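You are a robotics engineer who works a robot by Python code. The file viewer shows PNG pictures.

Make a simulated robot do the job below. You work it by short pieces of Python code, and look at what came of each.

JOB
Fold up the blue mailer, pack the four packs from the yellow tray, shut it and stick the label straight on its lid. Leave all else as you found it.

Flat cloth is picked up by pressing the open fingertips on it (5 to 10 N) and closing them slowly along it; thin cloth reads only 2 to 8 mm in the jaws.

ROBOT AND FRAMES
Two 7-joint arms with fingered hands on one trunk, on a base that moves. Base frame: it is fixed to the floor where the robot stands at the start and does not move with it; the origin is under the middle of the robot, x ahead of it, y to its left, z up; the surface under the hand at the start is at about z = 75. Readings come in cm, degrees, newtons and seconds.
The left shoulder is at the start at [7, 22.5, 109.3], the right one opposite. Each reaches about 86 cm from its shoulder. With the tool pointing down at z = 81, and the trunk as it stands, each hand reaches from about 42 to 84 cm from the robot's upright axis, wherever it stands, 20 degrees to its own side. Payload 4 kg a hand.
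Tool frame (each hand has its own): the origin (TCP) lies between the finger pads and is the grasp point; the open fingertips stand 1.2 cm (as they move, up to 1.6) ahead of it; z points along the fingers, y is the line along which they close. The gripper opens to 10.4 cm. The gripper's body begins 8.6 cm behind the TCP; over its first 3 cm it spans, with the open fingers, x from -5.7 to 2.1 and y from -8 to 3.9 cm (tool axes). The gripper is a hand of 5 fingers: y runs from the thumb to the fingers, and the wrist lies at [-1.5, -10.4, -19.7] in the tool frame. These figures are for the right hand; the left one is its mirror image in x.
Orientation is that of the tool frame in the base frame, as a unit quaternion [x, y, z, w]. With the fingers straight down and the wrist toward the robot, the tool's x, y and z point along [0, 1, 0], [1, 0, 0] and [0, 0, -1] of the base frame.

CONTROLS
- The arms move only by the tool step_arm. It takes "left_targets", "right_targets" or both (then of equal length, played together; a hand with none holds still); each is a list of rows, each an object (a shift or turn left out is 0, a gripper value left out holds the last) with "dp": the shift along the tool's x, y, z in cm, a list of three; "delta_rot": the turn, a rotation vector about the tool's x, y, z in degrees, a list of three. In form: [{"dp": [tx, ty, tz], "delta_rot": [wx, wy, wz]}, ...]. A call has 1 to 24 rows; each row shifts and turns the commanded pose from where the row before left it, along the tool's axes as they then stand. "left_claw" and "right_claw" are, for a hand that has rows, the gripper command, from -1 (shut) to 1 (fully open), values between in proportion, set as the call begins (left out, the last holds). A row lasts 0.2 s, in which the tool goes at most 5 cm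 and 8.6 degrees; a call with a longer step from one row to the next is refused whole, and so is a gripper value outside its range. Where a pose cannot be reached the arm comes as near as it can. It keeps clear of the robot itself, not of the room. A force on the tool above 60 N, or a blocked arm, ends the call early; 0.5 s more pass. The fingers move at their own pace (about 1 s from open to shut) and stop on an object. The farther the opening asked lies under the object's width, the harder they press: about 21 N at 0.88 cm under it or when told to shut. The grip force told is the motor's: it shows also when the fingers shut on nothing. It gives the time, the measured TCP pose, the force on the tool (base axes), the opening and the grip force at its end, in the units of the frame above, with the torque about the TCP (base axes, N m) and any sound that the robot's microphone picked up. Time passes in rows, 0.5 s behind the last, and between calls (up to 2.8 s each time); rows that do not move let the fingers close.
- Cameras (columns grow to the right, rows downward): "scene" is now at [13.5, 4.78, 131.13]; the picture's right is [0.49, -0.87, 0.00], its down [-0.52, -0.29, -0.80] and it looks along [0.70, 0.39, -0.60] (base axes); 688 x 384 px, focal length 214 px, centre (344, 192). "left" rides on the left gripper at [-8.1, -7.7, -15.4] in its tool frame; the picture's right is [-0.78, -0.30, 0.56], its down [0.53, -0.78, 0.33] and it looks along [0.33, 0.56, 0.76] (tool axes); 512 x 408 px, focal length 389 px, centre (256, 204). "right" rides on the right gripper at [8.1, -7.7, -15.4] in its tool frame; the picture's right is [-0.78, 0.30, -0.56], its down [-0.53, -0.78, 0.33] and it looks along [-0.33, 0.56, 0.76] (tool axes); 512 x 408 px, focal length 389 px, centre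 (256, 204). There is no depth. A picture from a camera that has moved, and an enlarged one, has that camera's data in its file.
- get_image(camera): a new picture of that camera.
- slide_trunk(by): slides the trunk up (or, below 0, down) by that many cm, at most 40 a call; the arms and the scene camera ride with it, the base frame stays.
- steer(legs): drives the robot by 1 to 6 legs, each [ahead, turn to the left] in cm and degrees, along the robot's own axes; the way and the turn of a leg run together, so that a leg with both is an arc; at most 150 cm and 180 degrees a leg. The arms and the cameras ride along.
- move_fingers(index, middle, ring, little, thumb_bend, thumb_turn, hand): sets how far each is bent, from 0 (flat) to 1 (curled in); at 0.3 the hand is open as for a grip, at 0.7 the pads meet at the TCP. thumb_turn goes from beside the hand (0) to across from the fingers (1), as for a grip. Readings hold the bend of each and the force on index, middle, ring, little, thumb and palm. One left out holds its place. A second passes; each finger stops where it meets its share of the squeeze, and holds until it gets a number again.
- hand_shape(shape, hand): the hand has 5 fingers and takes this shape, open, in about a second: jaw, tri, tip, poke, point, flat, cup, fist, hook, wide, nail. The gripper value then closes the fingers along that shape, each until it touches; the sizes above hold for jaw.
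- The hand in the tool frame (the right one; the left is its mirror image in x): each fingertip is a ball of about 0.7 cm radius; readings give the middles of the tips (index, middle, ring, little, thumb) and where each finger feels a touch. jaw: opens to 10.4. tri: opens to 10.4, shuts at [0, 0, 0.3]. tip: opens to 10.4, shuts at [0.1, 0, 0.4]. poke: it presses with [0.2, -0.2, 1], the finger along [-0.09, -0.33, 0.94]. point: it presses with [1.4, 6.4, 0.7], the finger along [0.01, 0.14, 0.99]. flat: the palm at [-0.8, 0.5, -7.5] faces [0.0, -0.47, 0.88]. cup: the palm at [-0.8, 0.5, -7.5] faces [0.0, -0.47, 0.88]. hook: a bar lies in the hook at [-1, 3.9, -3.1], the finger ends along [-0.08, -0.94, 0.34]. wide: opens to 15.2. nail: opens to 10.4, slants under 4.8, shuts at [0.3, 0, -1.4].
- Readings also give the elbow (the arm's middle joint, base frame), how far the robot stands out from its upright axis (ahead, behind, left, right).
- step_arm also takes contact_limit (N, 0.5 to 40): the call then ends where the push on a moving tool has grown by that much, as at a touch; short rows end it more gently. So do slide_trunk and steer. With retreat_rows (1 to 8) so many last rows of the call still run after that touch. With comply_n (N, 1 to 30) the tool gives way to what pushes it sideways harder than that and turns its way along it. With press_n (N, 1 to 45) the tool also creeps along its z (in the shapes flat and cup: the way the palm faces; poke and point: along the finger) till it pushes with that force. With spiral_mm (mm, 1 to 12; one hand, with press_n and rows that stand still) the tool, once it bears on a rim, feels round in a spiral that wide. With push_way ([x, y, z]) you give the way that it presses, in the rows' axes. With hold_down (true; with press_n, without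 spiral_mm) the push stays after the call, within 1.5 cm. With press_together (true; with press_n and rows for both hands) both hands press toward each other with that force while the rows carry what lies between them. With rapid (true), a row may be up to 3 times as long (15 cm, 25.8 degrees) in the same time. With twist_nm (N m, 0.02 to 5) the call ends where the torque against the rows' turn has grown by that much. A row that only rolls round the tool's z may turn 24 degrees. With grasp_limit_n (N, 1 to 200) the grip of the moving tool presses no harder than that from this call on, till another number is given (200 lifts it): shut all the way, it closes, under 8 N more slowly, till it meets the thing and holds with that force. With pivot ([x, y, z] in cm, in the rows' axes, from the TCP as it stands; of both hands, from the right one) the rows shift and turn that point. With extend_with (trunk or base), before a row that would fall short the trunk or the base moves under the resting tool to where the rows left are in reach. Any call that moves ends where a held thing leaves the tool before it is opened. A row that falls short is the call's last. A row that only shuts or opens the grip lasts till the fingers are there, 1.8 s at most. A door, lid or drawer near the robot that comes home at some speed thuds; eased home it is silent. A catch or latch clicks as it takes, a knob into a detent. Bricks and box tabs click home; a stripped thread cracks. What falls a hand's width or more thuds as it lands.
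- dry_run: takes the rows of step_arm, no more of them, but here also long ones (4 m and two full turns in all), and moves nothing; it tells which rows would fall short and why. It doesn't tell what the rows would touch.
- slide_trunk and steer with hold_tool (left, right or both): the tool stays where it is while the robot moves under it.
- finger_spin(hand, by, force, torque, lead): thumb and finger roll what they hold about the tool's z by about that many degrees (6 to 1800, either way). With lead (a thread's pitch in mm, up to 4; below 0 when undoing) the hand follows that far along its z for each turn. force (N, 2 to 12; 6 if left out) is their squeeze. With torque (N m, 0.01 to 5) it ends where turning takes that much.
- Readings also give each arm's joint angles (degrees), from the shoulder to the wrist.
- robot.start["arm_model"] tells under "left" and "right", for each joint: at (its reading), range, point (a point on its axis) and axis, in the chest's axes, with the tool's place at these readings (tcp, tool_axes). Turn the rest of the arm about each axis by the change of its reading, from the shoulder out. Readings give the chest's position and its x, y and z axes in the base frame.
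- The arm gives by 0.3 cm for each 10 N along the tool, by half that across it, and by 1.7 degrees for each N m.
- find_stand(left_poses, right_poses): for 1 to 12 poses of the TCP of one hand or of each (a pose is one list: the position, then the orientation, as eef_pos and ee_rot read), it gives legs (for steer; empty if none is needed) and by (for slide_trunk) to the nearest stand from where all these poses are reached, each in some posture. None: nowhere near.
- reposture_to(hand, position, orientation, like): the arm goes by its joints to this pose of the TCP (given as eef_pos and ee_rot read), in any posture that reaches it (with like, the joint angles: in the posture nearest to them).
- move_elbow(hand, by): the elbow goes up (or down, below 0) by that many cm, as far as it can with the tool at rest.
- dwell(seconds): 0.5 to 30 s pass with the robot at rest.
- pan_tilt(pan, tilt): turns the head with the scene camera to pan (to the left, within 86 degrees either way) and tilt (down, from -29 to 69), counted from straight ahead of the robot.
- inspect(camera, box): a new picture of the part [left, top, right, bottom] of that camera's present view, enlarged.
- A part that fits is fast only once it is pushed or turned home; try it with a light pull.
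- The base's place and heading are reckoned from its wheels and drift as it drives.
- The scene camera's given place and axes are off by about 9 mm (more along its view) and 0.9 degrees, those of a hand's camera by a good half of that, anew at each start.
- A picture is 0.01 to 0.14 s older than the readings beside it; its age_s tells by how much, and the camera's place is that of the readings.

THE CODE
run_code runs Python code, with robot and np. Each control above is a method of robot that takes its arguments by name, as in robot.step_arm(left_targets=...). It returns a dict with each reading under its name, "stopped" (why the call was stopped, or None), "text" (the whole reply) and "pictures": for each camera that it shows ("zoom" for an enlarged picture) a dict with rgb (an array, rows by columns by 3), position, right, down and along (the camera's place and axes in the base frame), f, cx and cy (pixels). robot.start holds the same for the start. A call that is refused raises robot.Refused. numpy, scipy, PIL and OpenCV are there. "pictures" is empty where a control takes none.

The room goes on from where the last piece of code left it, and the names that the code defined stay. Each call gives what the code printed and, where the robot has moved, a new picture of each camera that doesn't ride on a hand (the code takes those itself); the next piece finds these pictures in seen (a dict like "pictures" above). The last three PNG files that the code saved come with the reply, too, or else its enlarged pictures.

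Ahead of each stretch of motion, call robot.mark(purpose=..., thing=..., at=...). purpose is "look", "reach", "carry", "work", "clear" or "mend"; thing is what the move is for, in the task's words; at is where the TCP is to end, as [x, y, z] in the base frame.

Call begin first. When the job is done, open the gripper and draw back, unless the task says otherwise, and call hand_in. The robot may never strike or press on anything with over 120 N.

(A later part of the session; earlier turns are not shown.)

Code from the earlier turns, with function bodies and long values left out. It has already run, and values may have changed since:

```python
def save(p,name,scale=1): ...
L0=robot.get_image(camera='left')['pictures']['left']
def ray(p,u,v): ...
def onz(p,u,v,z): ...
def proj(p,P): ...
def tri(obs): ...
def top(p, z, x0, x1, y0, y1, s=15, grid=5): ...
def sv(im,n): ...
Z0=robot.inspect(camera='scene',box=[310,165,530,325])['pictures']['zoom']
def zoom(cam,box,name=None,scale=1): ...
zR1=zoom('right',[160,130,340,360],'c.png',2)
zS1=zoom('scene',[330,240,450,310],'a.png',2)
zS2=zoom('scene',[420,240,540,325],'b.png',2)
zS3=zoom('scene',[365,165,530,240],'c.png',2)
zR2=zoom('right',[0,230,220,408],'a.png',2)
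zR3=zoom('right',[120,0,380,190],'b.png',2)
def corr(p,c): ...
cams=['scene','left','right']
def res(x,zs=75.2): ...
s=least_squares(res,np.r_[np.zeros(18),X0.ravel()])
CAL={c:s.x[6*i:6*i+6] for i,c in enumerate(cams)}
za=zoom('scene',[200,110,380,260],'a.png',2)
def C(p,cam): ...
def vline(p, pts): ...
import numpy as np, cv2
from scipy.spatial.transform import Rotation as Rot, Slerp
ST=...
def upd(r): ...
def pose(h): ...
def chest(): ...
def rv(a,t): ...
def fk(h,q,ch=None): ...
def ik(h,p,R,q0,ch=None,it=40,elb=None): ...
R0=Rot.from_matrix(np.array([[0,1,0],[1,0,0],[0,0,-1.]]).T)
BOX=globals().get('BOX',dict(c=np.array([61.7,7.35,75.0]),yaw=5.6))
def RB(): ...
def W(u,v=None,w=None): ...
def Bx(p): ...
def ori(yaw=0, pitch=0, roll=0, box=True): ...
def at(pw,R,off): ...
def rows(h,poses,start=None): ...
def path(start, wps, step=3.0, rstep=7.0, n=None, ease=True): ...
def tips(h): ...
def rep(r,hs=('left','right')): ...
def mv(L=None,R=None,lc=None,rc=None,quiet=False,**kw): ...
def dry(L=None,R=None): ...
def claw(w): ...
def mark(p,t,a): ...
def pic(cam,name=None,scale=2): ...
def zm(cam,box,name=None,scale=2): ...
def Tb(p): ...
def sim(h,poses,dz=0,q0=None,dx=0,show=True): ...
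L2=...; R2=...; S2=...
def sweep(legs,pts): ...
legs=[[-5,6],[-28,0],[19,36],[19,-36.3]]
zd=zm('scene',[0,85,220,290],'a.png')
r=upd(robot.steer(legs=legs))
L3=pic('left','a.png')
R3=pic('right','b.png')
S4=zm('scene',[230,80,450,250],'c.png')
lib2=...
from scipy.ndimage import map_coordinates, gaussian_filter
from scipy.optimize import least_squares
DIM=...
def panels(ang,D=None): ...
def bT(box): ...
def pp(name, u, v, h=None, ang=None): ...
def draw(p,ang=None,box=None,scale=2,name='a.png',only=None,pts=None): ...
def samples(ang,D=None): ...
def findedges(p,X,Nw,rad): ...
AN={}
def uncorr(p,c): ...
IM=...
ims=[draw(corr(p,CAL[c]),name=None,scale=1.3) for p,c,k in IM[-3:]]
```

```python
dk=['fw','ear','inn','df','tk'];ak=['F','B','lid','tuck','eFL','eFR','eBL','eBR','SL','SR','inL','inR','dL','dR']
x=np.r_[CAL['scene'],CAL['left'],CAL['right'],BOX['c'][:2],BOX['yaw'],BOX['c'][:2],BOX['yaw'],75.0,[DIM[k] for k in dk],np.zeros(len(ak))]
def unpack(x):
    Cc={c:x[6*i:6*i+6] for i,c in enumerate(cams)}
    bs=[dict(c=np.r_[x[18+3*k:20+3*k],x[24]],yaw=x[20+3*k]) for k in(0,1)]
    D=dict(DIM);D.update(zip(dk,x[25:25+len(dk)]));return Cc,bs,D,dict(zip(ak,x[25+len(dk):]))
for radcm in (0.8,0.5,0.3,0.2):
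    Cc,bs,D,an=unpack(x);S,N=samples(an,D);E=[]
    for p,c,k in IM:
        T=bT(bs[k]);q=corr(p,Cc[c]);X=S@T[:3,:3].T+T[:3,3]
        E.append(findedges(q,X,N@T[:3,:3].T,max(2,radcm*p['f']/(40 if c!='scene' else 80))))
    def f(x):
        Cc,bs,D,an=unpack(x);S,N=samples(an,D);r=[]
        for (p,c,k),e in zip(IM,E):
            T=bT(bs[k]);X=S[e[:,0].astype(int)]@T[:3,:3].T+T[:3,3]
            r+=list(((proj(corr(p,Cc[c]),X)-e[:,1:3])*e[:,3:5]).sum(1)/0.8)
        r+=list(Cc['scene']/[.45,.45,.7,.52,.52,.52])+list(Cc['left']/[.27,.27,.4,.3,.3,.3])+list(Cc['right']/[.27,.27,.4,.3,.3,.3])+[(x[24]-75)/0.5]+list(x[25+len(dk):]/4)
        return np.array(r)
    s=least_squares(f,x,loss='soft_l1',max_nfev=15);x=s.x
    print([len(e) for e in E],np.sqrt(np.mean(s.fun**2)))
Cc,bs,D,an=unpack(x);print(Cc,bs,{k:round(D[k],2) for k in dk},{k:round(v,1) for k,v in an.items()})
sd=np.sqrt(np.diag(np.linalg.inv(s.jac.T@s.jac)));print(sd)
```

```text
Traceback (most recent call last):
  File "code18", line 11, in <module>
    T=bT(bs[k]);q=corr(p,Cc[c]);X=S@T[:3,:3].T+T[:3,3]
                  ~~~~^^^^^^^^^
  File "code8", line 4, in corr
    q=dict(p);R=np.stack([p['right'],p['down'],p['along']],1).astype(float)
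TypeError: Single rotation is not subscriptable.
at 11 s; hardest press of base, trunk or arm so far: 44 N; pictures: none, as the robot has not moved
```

```python
IM=[i for i in IM if isinstance(i[0],dict)]+[(zR1,'right',0),(zR2,'right',0),(zR3,'right',0)]
for radcm in (0.8,0.5,0.3,0.2):
    Cc,bs,D,an=unpack(x);S,N=samples(an,D);E=[]
    for p,c,k in IM:
        T=bT(bs[k]);q=corr(p,Cc[c]);X=S@T[:3,:3].T+T[:3,3]
        E.append(findedges(q,X,N@T[:3,:3].T,max(2,radcm*p['f']/(40 if c!='scene' else 80))))
    def f(x):
        Cc,bs,D,an=unpack(x);S,N=samples(an,D);r=[]
        for (p,c,k),e in zip(IM,E):
            T=bT(bs[k]);X=S[e[:,0].astype(int)]@T[:3,:3].T+T[:3,3]
            r+=list(((proj(corr(p,Cc[c]),X)-e[:,1:3])*e[:,3:5]).sum(1)/0.8)
        r+=list(Cc['scene']/[.45,.45,.7,.52,.52,.52])+list(Cc['left']/[.27,.27,.4,.3,.3,.3])+list(Cc['right']/[.27,.27,.4,.3,.3,.3])+[(x[24]-75)/0.5]+list(x[25+len(dk):]/4)
        return np.array(r)
    s=least_squares(f,x,loss='soft_l1',max_nfev=15);x=s.x
    print([len(e) for e in E],np.sqrt(np.mean(s.fun**2)))
Cc,bs,D,an=unpack(x);print(Cc,bs,{k:round(D[k],2) for k in dk},{k:round(v,1) for k,v in an.items()})
sd=np.sqrt(np.diag(np.linalg.inv(s.jac.T@s.jac)));print(sd)
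```

```text
[75, 177, 70, 44, 174, 124, 57, 68, 85, 33, 43, 131, 33, 12, 38] 0.7769440451909824
[75, 176, 71, 47, 175, 127, 60, 68, 85, 34, 59, 134, 34, 12, 38] 0.7754550477654297
[75, 176, 71, 47, 175, 128, 61, 68, 85, 35, 59, 135, 34, 13, 39] 0.7761073758034864
[75, 176, 71, 47, 175, 128, 61, 68, 85, 35, 60, 135, 34, 13, 39] 0.7756171215702883
{'scene': array([ 0.29,  1.15, -2.03, -0.45,  0.25,  0.23]), 'left': array([ 0.66,  0.06, -0.47,  0.24,  0.52,  0.22]), 'right': array([-0.06,  0.35,  0.55, -0.12,  0.08,  0.37])} [{'c': array([61.3 ,  6.55, 74.83]), 'yaw': np.float64(5.316916477925934)}, {'c': array([61.06,  6.92, 74.83]), 'yaw': np.float64(5.382004389671389)}] {'fw': np.float64(16.21), 'ear': np.float64(19.92), 'inn': np.float64(29.32), 'df': np.float64(18.68), 'tk': np.float64(40.93)} {'F': np.float64(-0.4), 'B': np.float64(-0.3), 'lid': np.float64(-0.8), 'tuck': np.float64(-1.9), 'eFL': np.float64(0.1), 'eFR': np.float64(0.2), 'eBL': np.float64(-0.3), 'eBR': np.float64(0.4), 'SL': np.float64(-0.4), 'SR': np.float64(-0.9), 'inL': np.float64(0.8), 'inR': np.float64(2.5), 'dL': np.float64(1.7), 'dR': np.float64(2.2)}
[0.08 0.12 0.11 0.06 0.07 0.06 0.11 0.11 0.13 0.12 0.16 0.12 0.13 0.08 0.11 0.11 0.11 0.08 0.03 0.09 0.08 0.04 0.09 0.09 0.16 0.03 0.01 0.02 0.02 0.45 0.43
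 0.36 0.52 1.79 0.31 0.29 0.32 0.31 0.36 0.31 0.92 0.78 0.62 0.58]
at 11 s; hardest press of base, trunk or arm so far: 44 N; pictures: none, as the robot has not moved
```

```python
def zoomat(cam,X,half,name=None,scale=1):
    p=pic(cam);u,v=proj(p,X);H_,W_=np.array(p['rgb']).shape[:2];hw=half*W_/H_
    u=np.clip(u,hw,W_-hw);v=np.clip(v,half,H_-half)
    return zm(cam,[u-hw,v-half,u+hw,v+half],name,scale)
def circ(im,p,X,r,col,scale=1):
    d=np.array(X)-p['position'];d/=np.linalg.norm(d);a=np.cross(d,[0,0,1]);a/=np.linalg.norm(a);b=np.cross(d,a)
    t=np.linspace(0,2*np.pi,40)[:,None];uv=proj(p,X+r*(np.cos(t)*a+np.sin(t)*b))*scale
    cv2.polylines(im,[(uv*16-8).astype(np.int32)],True,col,1,cv2.LINE_AA,4)
tl,tr=tips('left'),tips('right')
views=[('left',tl[0],45,tl[[0]]),('left',tl[4],45,tl[[4]]),('right',tr[1],50,tr[:3]),('right',tr[4],45,tr[[4]]),('scene',tr[4],30,tr[[0,4]]),('scene',tl[4],30,tl[[4]])]
ims=[];TIPV=[]
for cam,X,hf,Ts in views:
    z=zoomat(cam,X,hf);im=np.array(z['rgb']).astype(np.uint8).copy();im=(255*(im/255.)**0.6).astype(np.uint8);TIPV.append((z['raw'],cam,Ts))
    for T in Ts:
        circ(im,z['raw'],T,0.7,(255,255,255));circ(im,z,T,0.7,(255,0,0));circ(im,corr(z['raw'],Cc[cam]),T,0.7,(0,255,0))
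    ims.append(im)
sv(np.vstack([np.hstack(ims[:2]),np.hstack(ims[2:4])]),'a.png');sv(np.vstack(ims[4:]),'b.png')
print(ST['left_fingertips'],ST['left_bend'])
```

```text
[[-0.22, 2.48, -1.39], [0.91, -0.36, -4.72], [2.52, -0.7, -5.56], [3.59, -0.89, -6.15], [-0.18, -2.57, -1.49]] [0.68, 0.93, 0.95, 0.96, 0.46, 1.0]
at 11 s; hardest press of base, trunk or arm so far: 44 N; pictures: a.png, b.png
```

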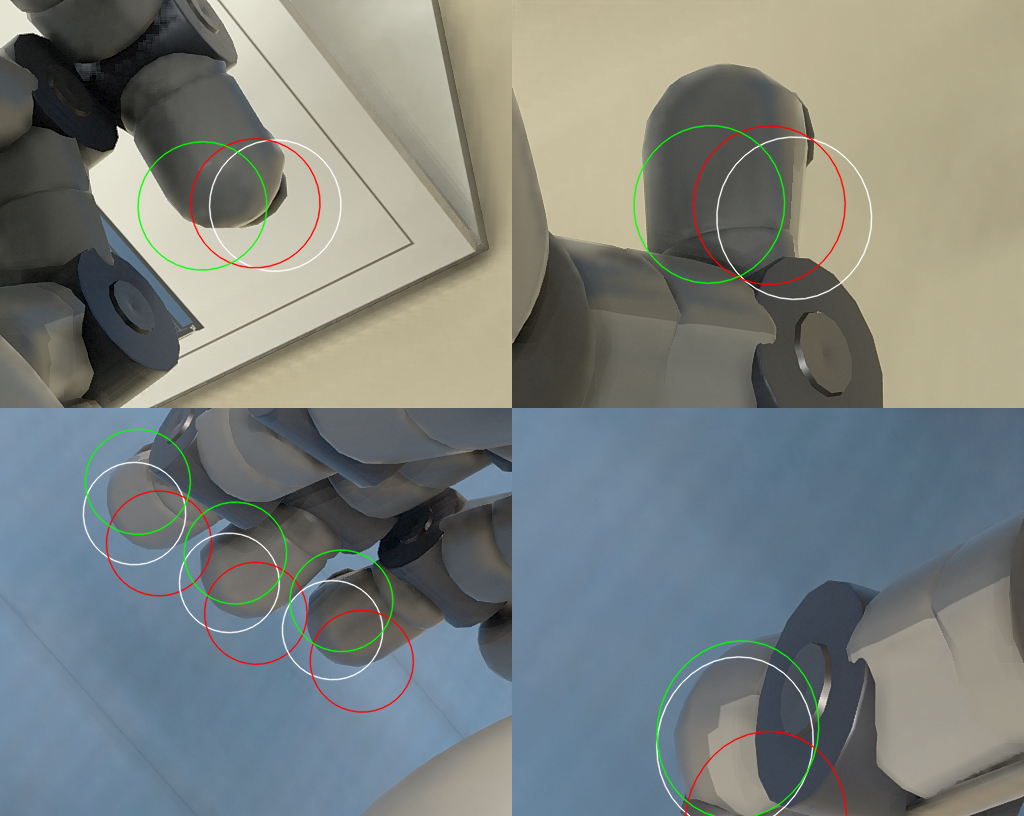

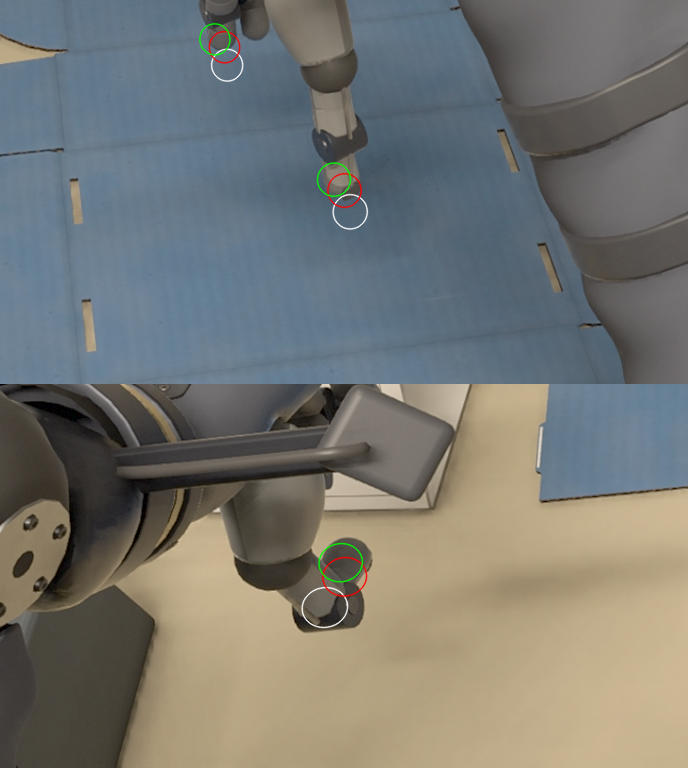

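```python
TO=[(0,0,228,176),(1,0,205,140),(2,0,150,94),(2,1,243,162),(2,2,352,209),(3,0,240,327),(4,1,339,182),(5,0,349,175)]
def f2(x):
    Cc,bs,D,an=unpack(x);r=list(f(x));n=len(r)-18-1-len(ak);r=np.array(r);r[:n]*=0.35;r[-len(ak):]*=4;r=list(r)
    for i,j,u,v in TO:
        p,cam,Ts=TIPV[i];q=corr(p,Cc[cam]);d=np.linalg.norm(Ts[j]-q['position'])
        r+=list((proj(q,Ts[j])-[u,v])*d/q['f']/(0.13 if cam!='scene' else 0.25))
    return np.array(r)
s=least_squares(f2,x,max_nfev=25);x2=s.x
Cc,bs,D,an=unpack(x2);print(Cc,bs,{k:round(D[k],2) for k in dk},{k:round(v,1) for k,v in an.items()});print(s.fun[-16:], np.sqrt(np.mean(s.fun[:-50]**2))/0.35*0.8)
CAL=Cc;BOX=dict(c=bs[1]['c'].copy(),yaw=float(bs[1]['yaw']));DIM.update({k:float(D[k]) for k in dk});DIM['tk']=40.4
TAB=dict(c=BOX['c'].copy(),R=RB())
q=corr(S4['raw'],CAL['scene']);z=BOX['c'][2]
print('table front right',Tb(onz(q,1316/2,631/2,z)),'far right',Tb(onz(q,972/2,50/2,z)),'front',Tb(onz(q,420/2,762/2,z)),'card',Tb(onz(q,245/2,540/2,z)),Tb(onz(q,306/2,337/2,z)))
print('card top right',Tb(tri([(q,126/2,43/2),(corr(za,CAL['scene']),880/2,177/2)])[0]))
```

```text
{'scene': array([ 0.17,  1.12, -1.96, -0.45,  0.09,  0.06]), 'left': array([ 0.47,  0.31, -0.44,  0.24,  0.46, -0.05]), 'right': array([-0.16,  0.15,  0.39, -0.02, -0.09,  0.18])} [{'c': array([61.26,  6.87, 74.89]), 'yaw': np.float64(5.575962099904628)}, {'c': array([61.05,  7.25, 74.89]), 'yaw': np.float64(5.602413990813025)}] {'fw': np.float64(16.22), 'ear': np.float64(19.91), 'inn': np.float64(29.32), 'df': np.float64(18.71), 'tk': np.float64(40.27)} {'F': np.float64(-0.1), 'B': np.float64(-0.3), 'lid': np.float64(-0.5), 'tuck': np.float64(-0.2), 'eFL': np.float64(-0.0), 'eFR': np.float64(0.3), 'eBL': np.float64(-0.3), 'eBR': np.float64(0.4), 'SL': np.float64(-0.2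), 'SR': np.float64(-0.2), 'inL': np.float64(-0.0), 'inR': np.float64(0.5), 'dL': np.float64(0.4), 'dR': np.float64(0.8)}
[-0.62  0.53  0.85  2.77 -0.05 -0.13  0.31  0.14 -0.11  0.22  0.13  0.82  0.43 -0.28 -0.18  0.39] 0.6434242091425766
table front right [-24.93 -33.62   0.  ] far right [ 44.51 -33.57   0.  ] front [-24.78  22.55   0.  ] card [-7.16 34.47  0.  ] [12.01 31.96  0.  ]
card top right [11.79 34.25 24.37]
at 11 s; hardest press of base, trunk or arm so far: 44 N; pictures: none, as the robot has not moved
```

```python
pL,RL=pose('left');T_=lambda X:RL.inv().apply(X-pL)
qL=pic('left')
def onx(q,u,v,x):
    o,d=ray(q,u,v);o=T_(o);d=RL.inv().apply(d);return o+d*(x-o[0])/d[0]
print('thumb IP disc',onx(qL,533/2,712/2,-1.1),'ball',onx(qL,490/2,621/2,-0.18),'nail',onx(qL,526/2,618/2,-0.3),'MCP',onx(qL,385/2,725/2,-0.2))
print('index ball',onx(qL,436/2,437/2,-0.22),'DIP',onx(qL,425/2,372/2,-1.0),'PIP',onx(qL,358/2,293/2,-1.2), 'mid DIP',onx(qL,393/2,500/2,0.1))
qs=corr(TIPV[5][0],CAL['scene'])
X,e=tri([(qL,490/2,621/2),(qs,349,175)]);print('ball tri',T_(X),e)
X,e=tri([(qL,533/2,712/2),(qs,355,225)]);print('IP tri',T_(X),e)
zz=zoomat('scene',tips('left')[4],18,'a.png',2)
```

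```text
thumb IP disc [-1.1  -4.59 -2.33] ball [-0.18 -2.2  -1.29] nail [-0.3  -1.99  0.1 ] MCP [-0.2  -4.55 -5.38]
index ball [-0.22  2.76 -1.26] DIP [-1.    3.91 -2.18] PIP [-1.2   5.09 -4.42] mid DIP [ 0.1   0.48 -3.25]
ball tri [ 0.31 -1.84 -0.43] [0.006366311662893515, 0.006366311662881477]
IP tri [-0.28 -4.19 -0.8 ] [0.036151636582601676, 0.03615163658260058]
at 11 s; hardest press of base, trunk or arm so far: 44 N; pictures: a.png
```

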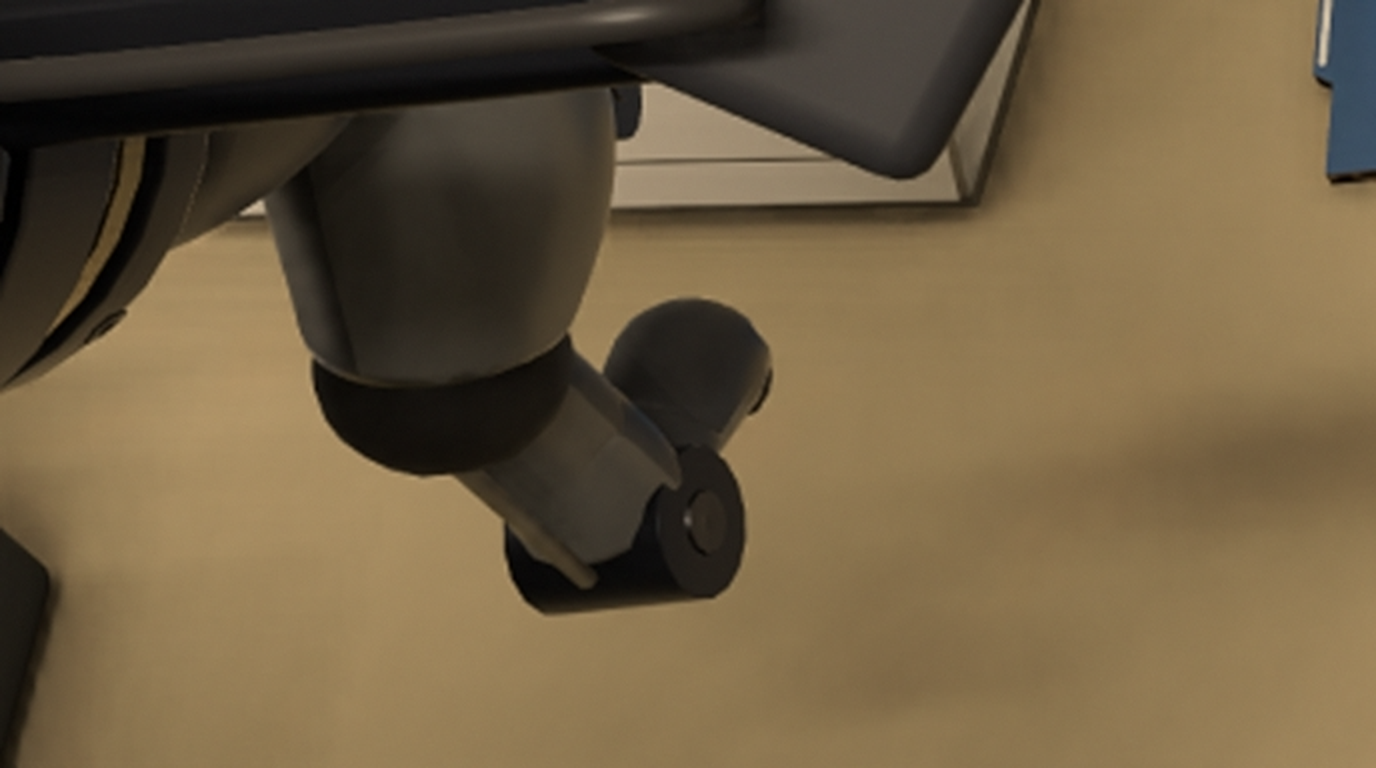

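```python
THN=np.array([-0.18,-2.4,-1.4]) # left thumb tip in nail shape, opening 3.6
Rl=ori(-8,5)
Lend=at(W(-18.3,9.5,1.5),Rl,THN)
Lp=path(pose('left'),[at(W(-19,14,6),Rl,THN),Lend],n=16)
Rp=path(pose('right'),[(W(-0.5,-2,6),ori(65)),(W(0,-3,2.0),ori(78))],n=16)
ol=sim('left',Lp);orr=sim('right',Rp)
if dry(Lp,Rp):
    mark('reach','front wall of the mailer',Lend[0])
    r=mv(Lp,Rp)
    print(Tb(ST['right_elbow']),Tb(ST['left_elbow']))
    if not r['stopped']:
        mark('work','hold the bottom of the mailer down',W(0,-3,1.2))
        r=mv(R=[pose('right')]*4,press_n=10,hold_down=True)
        print(Bx(tips('right')),Bx(tips('left')))
    L4=pic('left');draw(L4,name='a.png',pts=tips('left'));R4=pic('right');draw(R4,name='b.png',pts=tips('right'))
```

```text
left dz 0 maxerr 0.0 0.0 q [ 20.  10. -54. 121.  -9. -96.  47.] elbowT [-39.  37.   4.] wristT [-28.  13.  19.] elbow v range 37.0 48.0
right dz 0 maxerr 0.0 0.0 q [ 42.  15. -20.  76.  59. -92. -56.] elbowT [-29. -20.  12.] wristT [ -1. -14.  22.] elbow v range -20.0 -15.0
dry: every row is in reach
clock: 14.9 | left joints allow a turn about the tool's z of: [260.0, -30.0] | right joints allow a turn about the tool's z of: [150.0, -80.0] | hardest press of base, trunk or arm so far: 44 N | stops so far: 1  
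  left box [-15.75   9.2    0.5 ] F [-0.1  0.1  0.2] M [0.0, 0.01, 0.02] w 3.56 ff [0.0, 0.0, 0.0, 0.0, 0.0, 0.1] elb [16.62, 38.06, 77.97] q [15.7, 6.7, -49.5, 121.2, -12.4, -95.3, 40.8]
  right box [-0.07 -2.91  2.19] F [-0.4  1.1  0. ] M [0.0, 0.03, 0.0] w 8.95 ff [0.1, 0.0, 0.0, 0.0, 0.1, 0.0] elb [34.19, -17.32, 87.72] q [43.5, 18.0, -24.7, 75.7, 63.1, -89.6, -54.2]
[-29.13 -21.83  12.83] [-41.21  35.     3.08]
clock: 16.0 | left_mean force: [-0.29, 0.52, 0.23] | right_mean force: [-0.32, -0.63, 4.52] | right_still pressing with: 10 | right_touch: [-, [-0.85, 5.25, 1.07], -, -, [0.0, -5.43, 0.95]] | right joints allow a turn about the tool's z of: [150.0, -80.0] | hardest press of base, trunk or arm so far: 44 N | stops so far: 1  
  right box [ 0.   -2.97  1.48] F [-0.2 -1.8  9.1] M [0.34, -0.07, 0.04] w 8.85 ff [0.0, 7.7, 0.0, 0.1, 1.0, 0.1] elb [33.78, -17.41, 87.43] q [42.8, 17.9, -24.4, 75.1, 63.3, -88.3, -55.3]
[[ 0.48  2.24  1.12]
 [ 2.17  1.74  1.26]
 [ 3.69  1.52  1.61]
 [ 5.31  1.39  3.3 ]
 [-1.12 -8.19  1.08]] [[-13.66   8.77   2.19]
 [-16.59  10.32   5.25]
 [-16.78  11.97   6.06]
 [-16.87  13.06   6.63]
 [-18.64   9.5    1.84]]
at 16 s; hardest press of base, trunk or arm so far: 44 N; pictures: scene, a.png, b.png
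```

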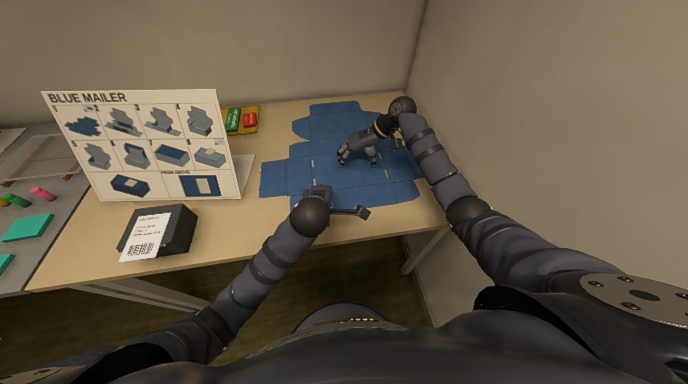

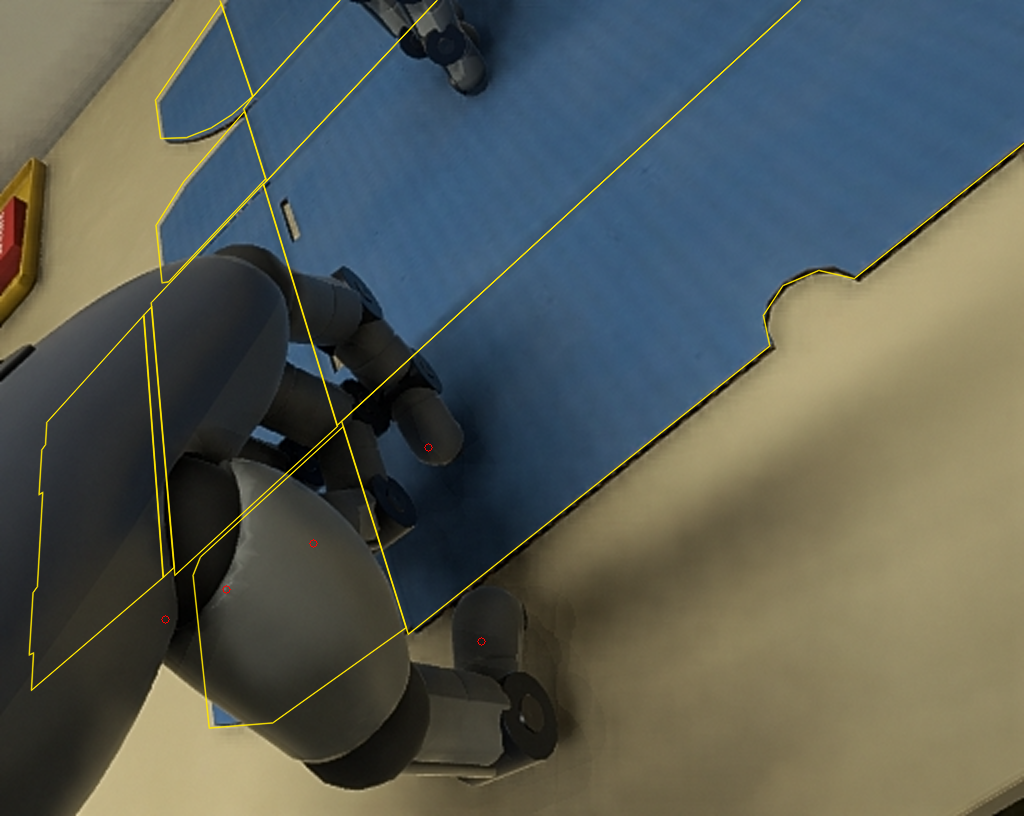

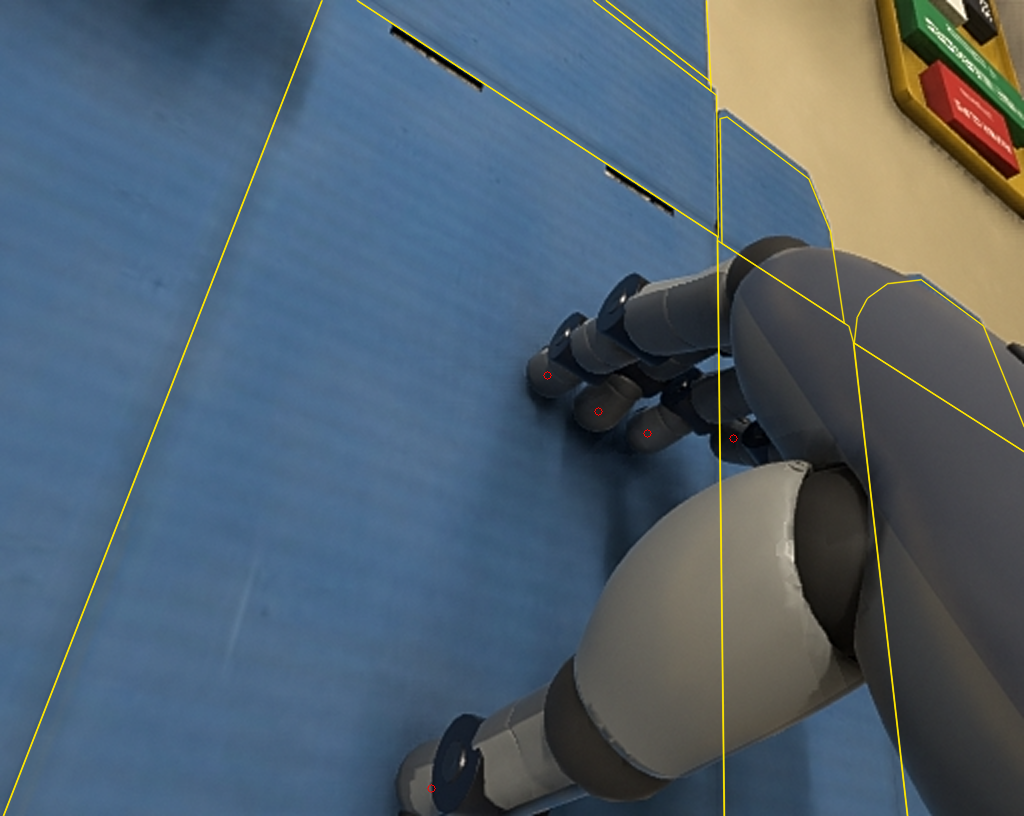

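```python
mark('work','front wall of the mailer: nail under its edge',W(-13.7,9.2,-0.5))
r=mv(L=[pose('left')]*4,press_n=2.5,push_way=list(pose('left')[1].inv().apply([0,0,-1])))
print(Bx(tips('left'))[[0,4]])
p0,Rq=pose('left');du=RB().apply([1,0,0])
if not r['stopped'] and ST['left_finger forces'][0]<0.5:
    r=mv(L=[(p0+du*0.3*(i+1),Rq) for i in range(6)],press_n=2.5,push_way=list(Rq.inv().apply([0,0,-1])))
    print(Bx(tips('left'))[[0,4]])
L5=pic('left');draw(L5,name='a.png',pts=tips('left'));z=zm('left',[180,180,340,400],'b.png')
```

```text
clock: 17.3 | left_mean force: [-0.14, -0.03, -0.17] | right_mean force: [-1.35, -2.12, 10.22] | right_still pressing with: 10 | right_touch: [-, [-0.92, 5.38, 1.18], -, -, [0.02, -5.3, 1.07]] | left joints allow a turn about the tool's z of: [250.0, -30.0] | hardest press of base, trunk or arm so far: 44 N | stops so far: 1  
  left box [-15.86   9.03   0.12] F [ 0.   0.  -0.3] M [0.0, 0.0, 0.0] w 3.56 ff [0.0, 0.0, 0.1, 0.0, 0.0, 0.0] elb [16.64, 38.22, 77.94] q [15.3, 6.9, -49.6, 120.7, -12.6, -94.5, 41.0]
[[-13.56   8.5    1.73]
 [-18.55   9.23   1.38]]
clock: 19.0 | left_touch: [-, -, -, -, [0.2, -2.41, -0.76]] | right_still pressing with: 10 | right_touch: [-, [-0.92, 5.92, 1.25], -, -, [0.26, -5.71, 0.98]] | left joints allow a turn about the tool's z of: [250.0, -30.0] | hardest press of base, trunk or arm so far: 44 N | stops so far: 1  
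  left box [-14.16   9.37  -0.41] F [-2.4  0.2  1.5] M [-0.01, 0.03, 0.03] w 3.62 ff [0.1, 0.0, 0.0, 0.0, 4.8, 0.0] elb [16.94, 38.36, 78.08] q [16.6, 6.7, -48.2, 117.7, -11.0, -92.3, 40.5]
[[-11.86   8.83   1.2 ]
 [-16.94   9.55   0.87]]
at 19 s; hardest press of base, trunk or arm so far: 44 N; pictures: scene, a.png, b.png
```

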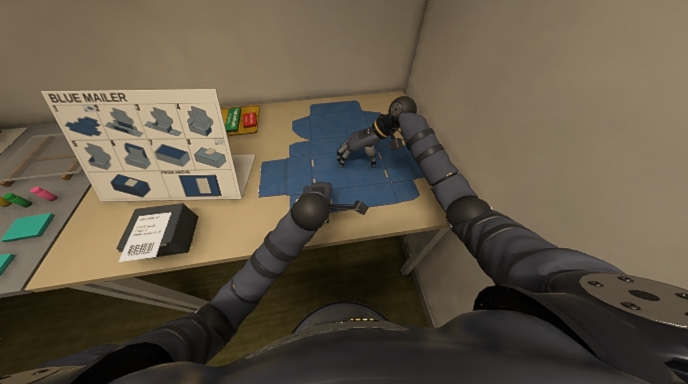

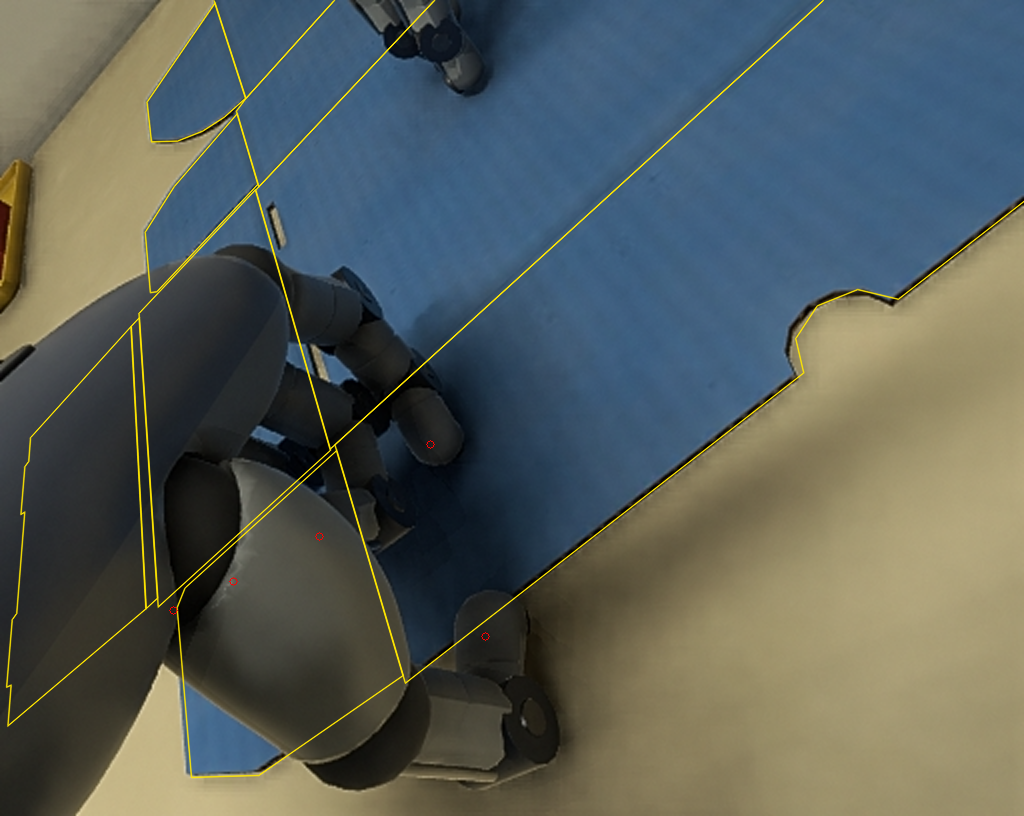

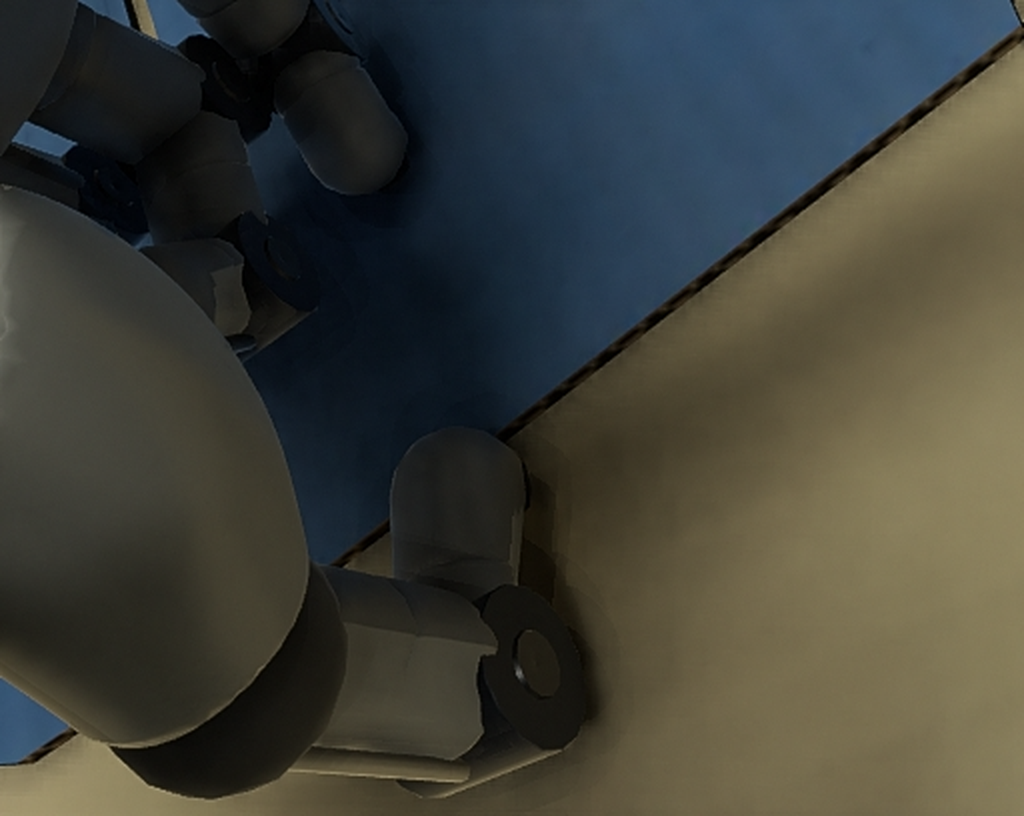

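```python
p0,Rq=pose('left')
r=mv(L=[(p0+du*0.2*(i+1),Rq) for i in range(4)]+[(p0+du*0.8,Rq)]*2,press_n=2.5,push_way=list(Rq.inv().apply([0,0,-1])))
print(Bx(tips('left'))[[0,4]],ST['left_fingertips'])
L5=pic('left');draw(L5,name='a.png',pts=tips('left'));z=zm('left',[180,180,340,400],'b.png')
```

```text
clock: 20.6 | left_mean force: [-4.87, 1.3, 1.46] | left_touch: [-, -, -, -, [0.25, -2.3, -0.7]] | right_mean force: [1.4, -0.87, 9.96] | right_still pressing with: 10 | right_touch: [[0.72, 4.84, 1.1], [-0.8, 5.69, 1.19], -, -, [0.15, -5.44, 1.1]] | left joints allow a turn about the tool's z of: [250.0, -30.0] | hardest press of base, trunk or arm so far: 44 N | stops so far: 1  
  left box [-13.39   9.24  -0.3 ] F [-4.9  1.5  2.1] M [0.02, 0.03, -0.02] w 3.56 ff [0.0, 0.1, 0.1, 0.0, 5.9, 0.0] elb [17.4, 38.14, 78.28] q [17.4, 6.4, -47.5, 116.5, -10.3, -91.8, 40.1]
[[-11.09   8.7    1.31]
 [-16.16   9.53   0.97]] [[-0.22, 2.48, -1.39], [0.91, -0.36, -4.72], [2.52, -0.7, -5.56], [3.59, -0.89, -6.15], [-0.1, -2.66, -1.5]]
at 21 s; hardest press of base, trunk or arm so far: 44 N; pictures: scene, a.png, b.png
```

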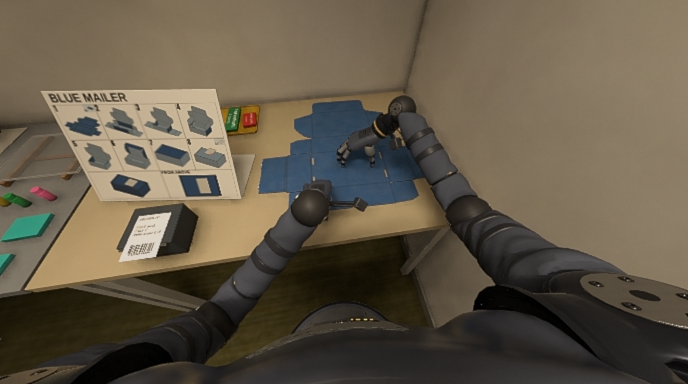

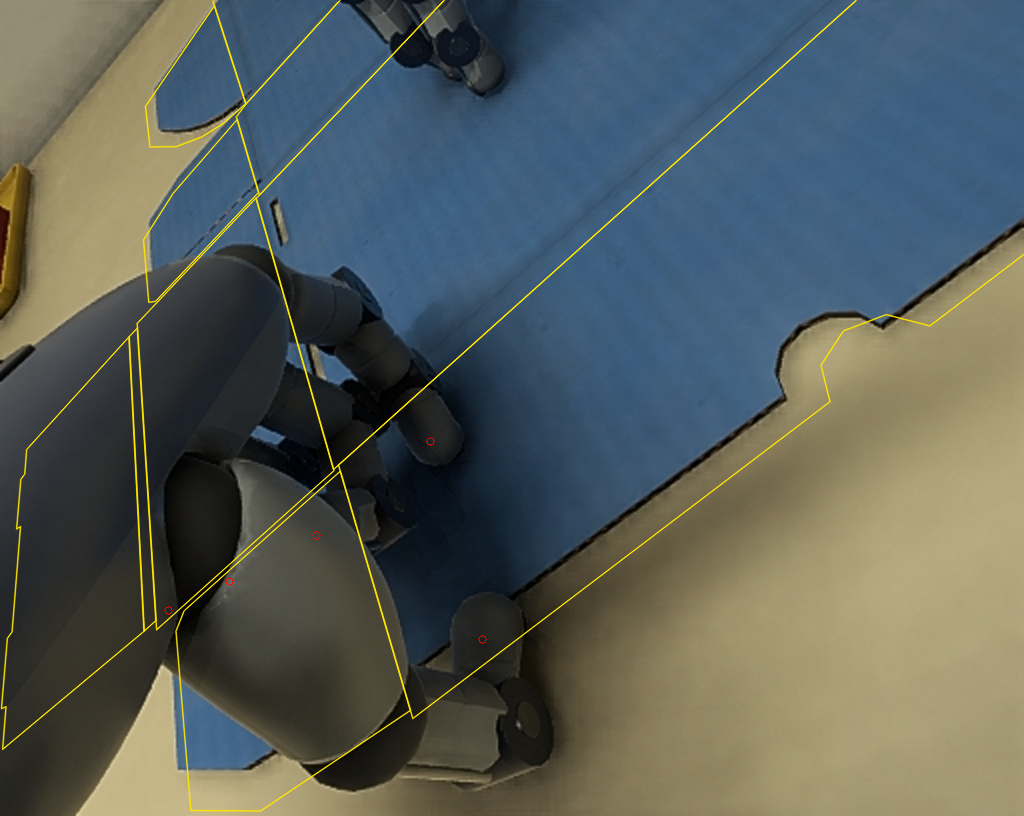

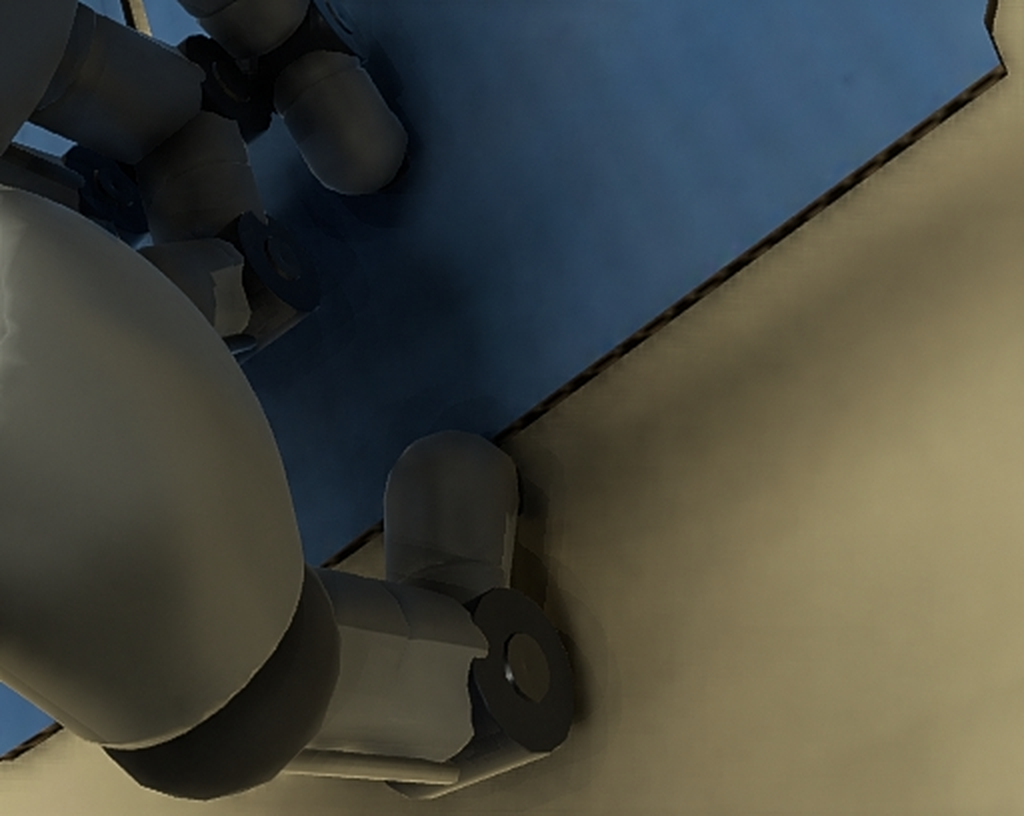

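```python
def fitbox(ims,ang=None,free=(),rads=(1.2,0.6,0.3),setit=True,freez=False,prior=10):
    global BOX
    ang=dict(AN if ang is None else ang);x=np.r_[BOX['c'][:2],BOX['yaw'],0,[ang.get(k,0) for k in free]];x0=x.copy()
    def un(x):
        a=dict(ang);a.update(zip(free,x[4:]));return dict(c=np.r_[x[:2],BOX['c'][2]+x[3]],yaw=x[2]),a
    for rc in rads:
        b,a=un(x);S,N=samples(a);T=bT(b);X=S@T[:3,:3].T+T[:3,3];E=[]
        for p in ims:
            d=np.linalg.norm(b['c']-p['position']);E.append(findedges(p,X,N@T[:3,:3].T,max(2,rc*p['f']/d)))
        def f(x):
            b,a=un(x);S,_=samples(a);T=bT(b);X=S@T[:3,:3].T+T[:3,3];r=[]
            for p,e in zip(ims,E): r+=list(((proj(p,X[e[:,0].astype(int)])-e[:,1:3])*e[:,3:5]).sum(1))
            return np.r_[r,x[3]/(0.5 if freez else 0.001),(x[4:]-x0[4:])/prior,(x[:3]-x0[:3])/5]
        s=least_squares(f,x,loss='soft_l1',max_nfev=20);x=s.x
    b,a=un(x);print('fit n',[len(e) for e in E],'rms %.2f'%np.sqrt(np.mean(s.fun**2)),'T pos',Tb(b['c']),'yaw %.2f'%b['yaw'],{k:round(a[k],1) for k in free})
    if setit: BOX.update(b);AN.update(a)
    return b,a
S5=zm('scene',[230,80,450,250])
fitbox([S5],setit=True);fitbox([L5],setit=False);fitbox([pic('right')],setit=False)
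draw(S5,name='a.png')
```

```text
fit n [122] rms 0.75 T pos [ 0.67 -0.01 -0.  ] yaw 3.81 {}
fit n [40] rms 0.58 T pos [ 0.67 -0.08 -0.  ] yaw 3.73 {}
fit n [14] rms 0.11 T pos [ 0.35  0.21 -0.  ] yaw 3.69 {}
at 21 s; hardest press of base, trunk or arm so far: 44 N; pictures: a.png
```

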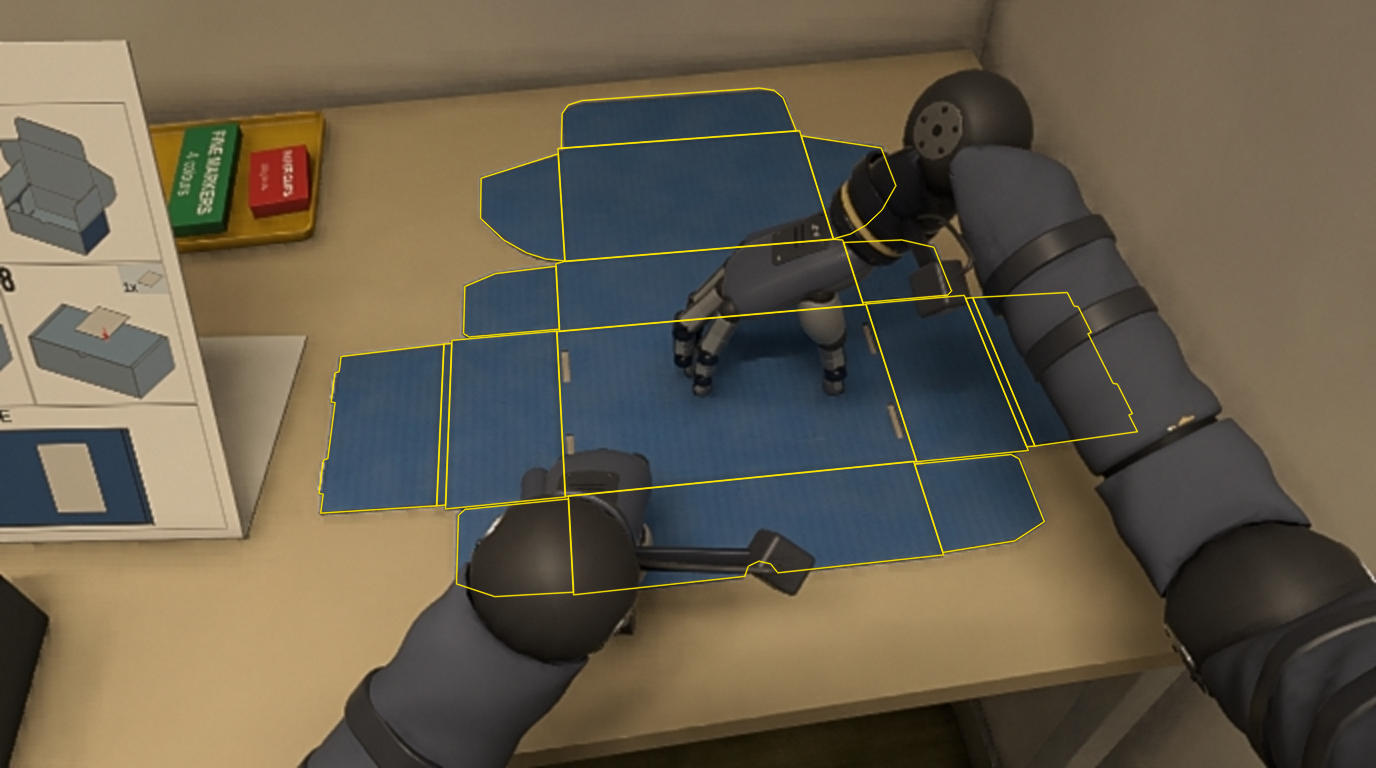

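```python
def WT(u,v,w): return TAB['c']+TAB['R'].apply([u,v,w])
Rl=ori(-25,28)
p0,Rq=pose('left')
Lp=path((p0,Rq),[(p0+[-0.8,0,2.0],Rq),at(WT(-25.5,11,3.0),Rl,THN)],n=9)
sim('left',Lp)
if dry(Lp):
    mark('clear','front wall of the mailer',Lp[-1][0])
    r=mv(Lp)
    p0,Rq=pose('right');dT=TAB['R'].apply([1,0,0])
    Rp=path((p0,Rq),[(p0-dT*7.5,Rot.from_euler('z',1.8,degrees=True)*Rq)],n=10)
    if not r['stopped'] and dry(None,Rp):
        mark('work','mailer blank: pull it to the table edge',Rp[-1][0])
        r=mv(R=Rp,press_n=7,hold_down=True)
        BOX['c']=BOX['c']-dT*7.3;BOX['yaw']+=1
        S5=zm('scene',[230,95,450,265]);fitbox([S5],rads=(2,1,.5,.3));draw(S5,name='a.png')
        print(Bx(tips('right')))
```

```text
left dz 0 maxerr 0.0 0.0 q [  1.  27. -59. 138. -26. -64.  43.] elbowT [-50.  47.   4.] wristT [-39.  20.  15.] elbow v range 35.0 47.0
dry: every row is in reach
clock: 23.6 | right_still pressing with: 10 | right_touch: [-, [-0.85, 5.55, 1.11], -, -, [0.2, -5.48, 0.92]] | left joints allow a turn about the tool's z of: [280.0, -20.0] | hardest press of base, trunk or arm so far: 44 N | stops so far: 1  
  left box [-23.64   9.29   2.66] F [-0.3 -1.   0.2] M [0.03, 0.0, 0.0] w 3.48 ff [0.1, 0.0, 0.0, 0.1, 0.1, 0.0] elb [7.58, 49.38, 79.5] q [2.6, 28.6, -59.3, 137.8, -25.8, -63.6, 44.8]
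dry: every row is in reach
clock: 26.1 | right_still pressing with: 7 | right_touch: [-, [-0.8, 5.71, 1.13], -, -, [0.12, -5.55, 1.0]] | right joints allow a turn about the tool's z of: [140.0, -140.0] | hardest press of base, trunk or arm so far: 44 N | stops so far: 1  
  right box [-8.06 -3.14  1.59] F [ 2.  -1.9  7.5] M [-0.06, -0.04, 0.01] w 8.93 ff [0.1, 2.9, 0.0, 0.1, 4.1, 0.0] elb [28.9, -20.61, 84.64] q [32.0, 23.2, -23.1, 95.0, 64.4, -90.8, -47.8]
fit n [16] rms 0.82 T pos [-6.61  0.4  -0.  ] yaw 1.62 {}
[[-0.61  1.61  1.19]
 [ 1.17  1.95  1.26]
 [ 2.61  1.48  1.7 ]
 [ 4.23  1.5   3.39]
 [-1.04 -8.31  1.34]]
at 26 s; hardest press of base, trunk or arm so far: 44 N; pictures: scene, a.png
```

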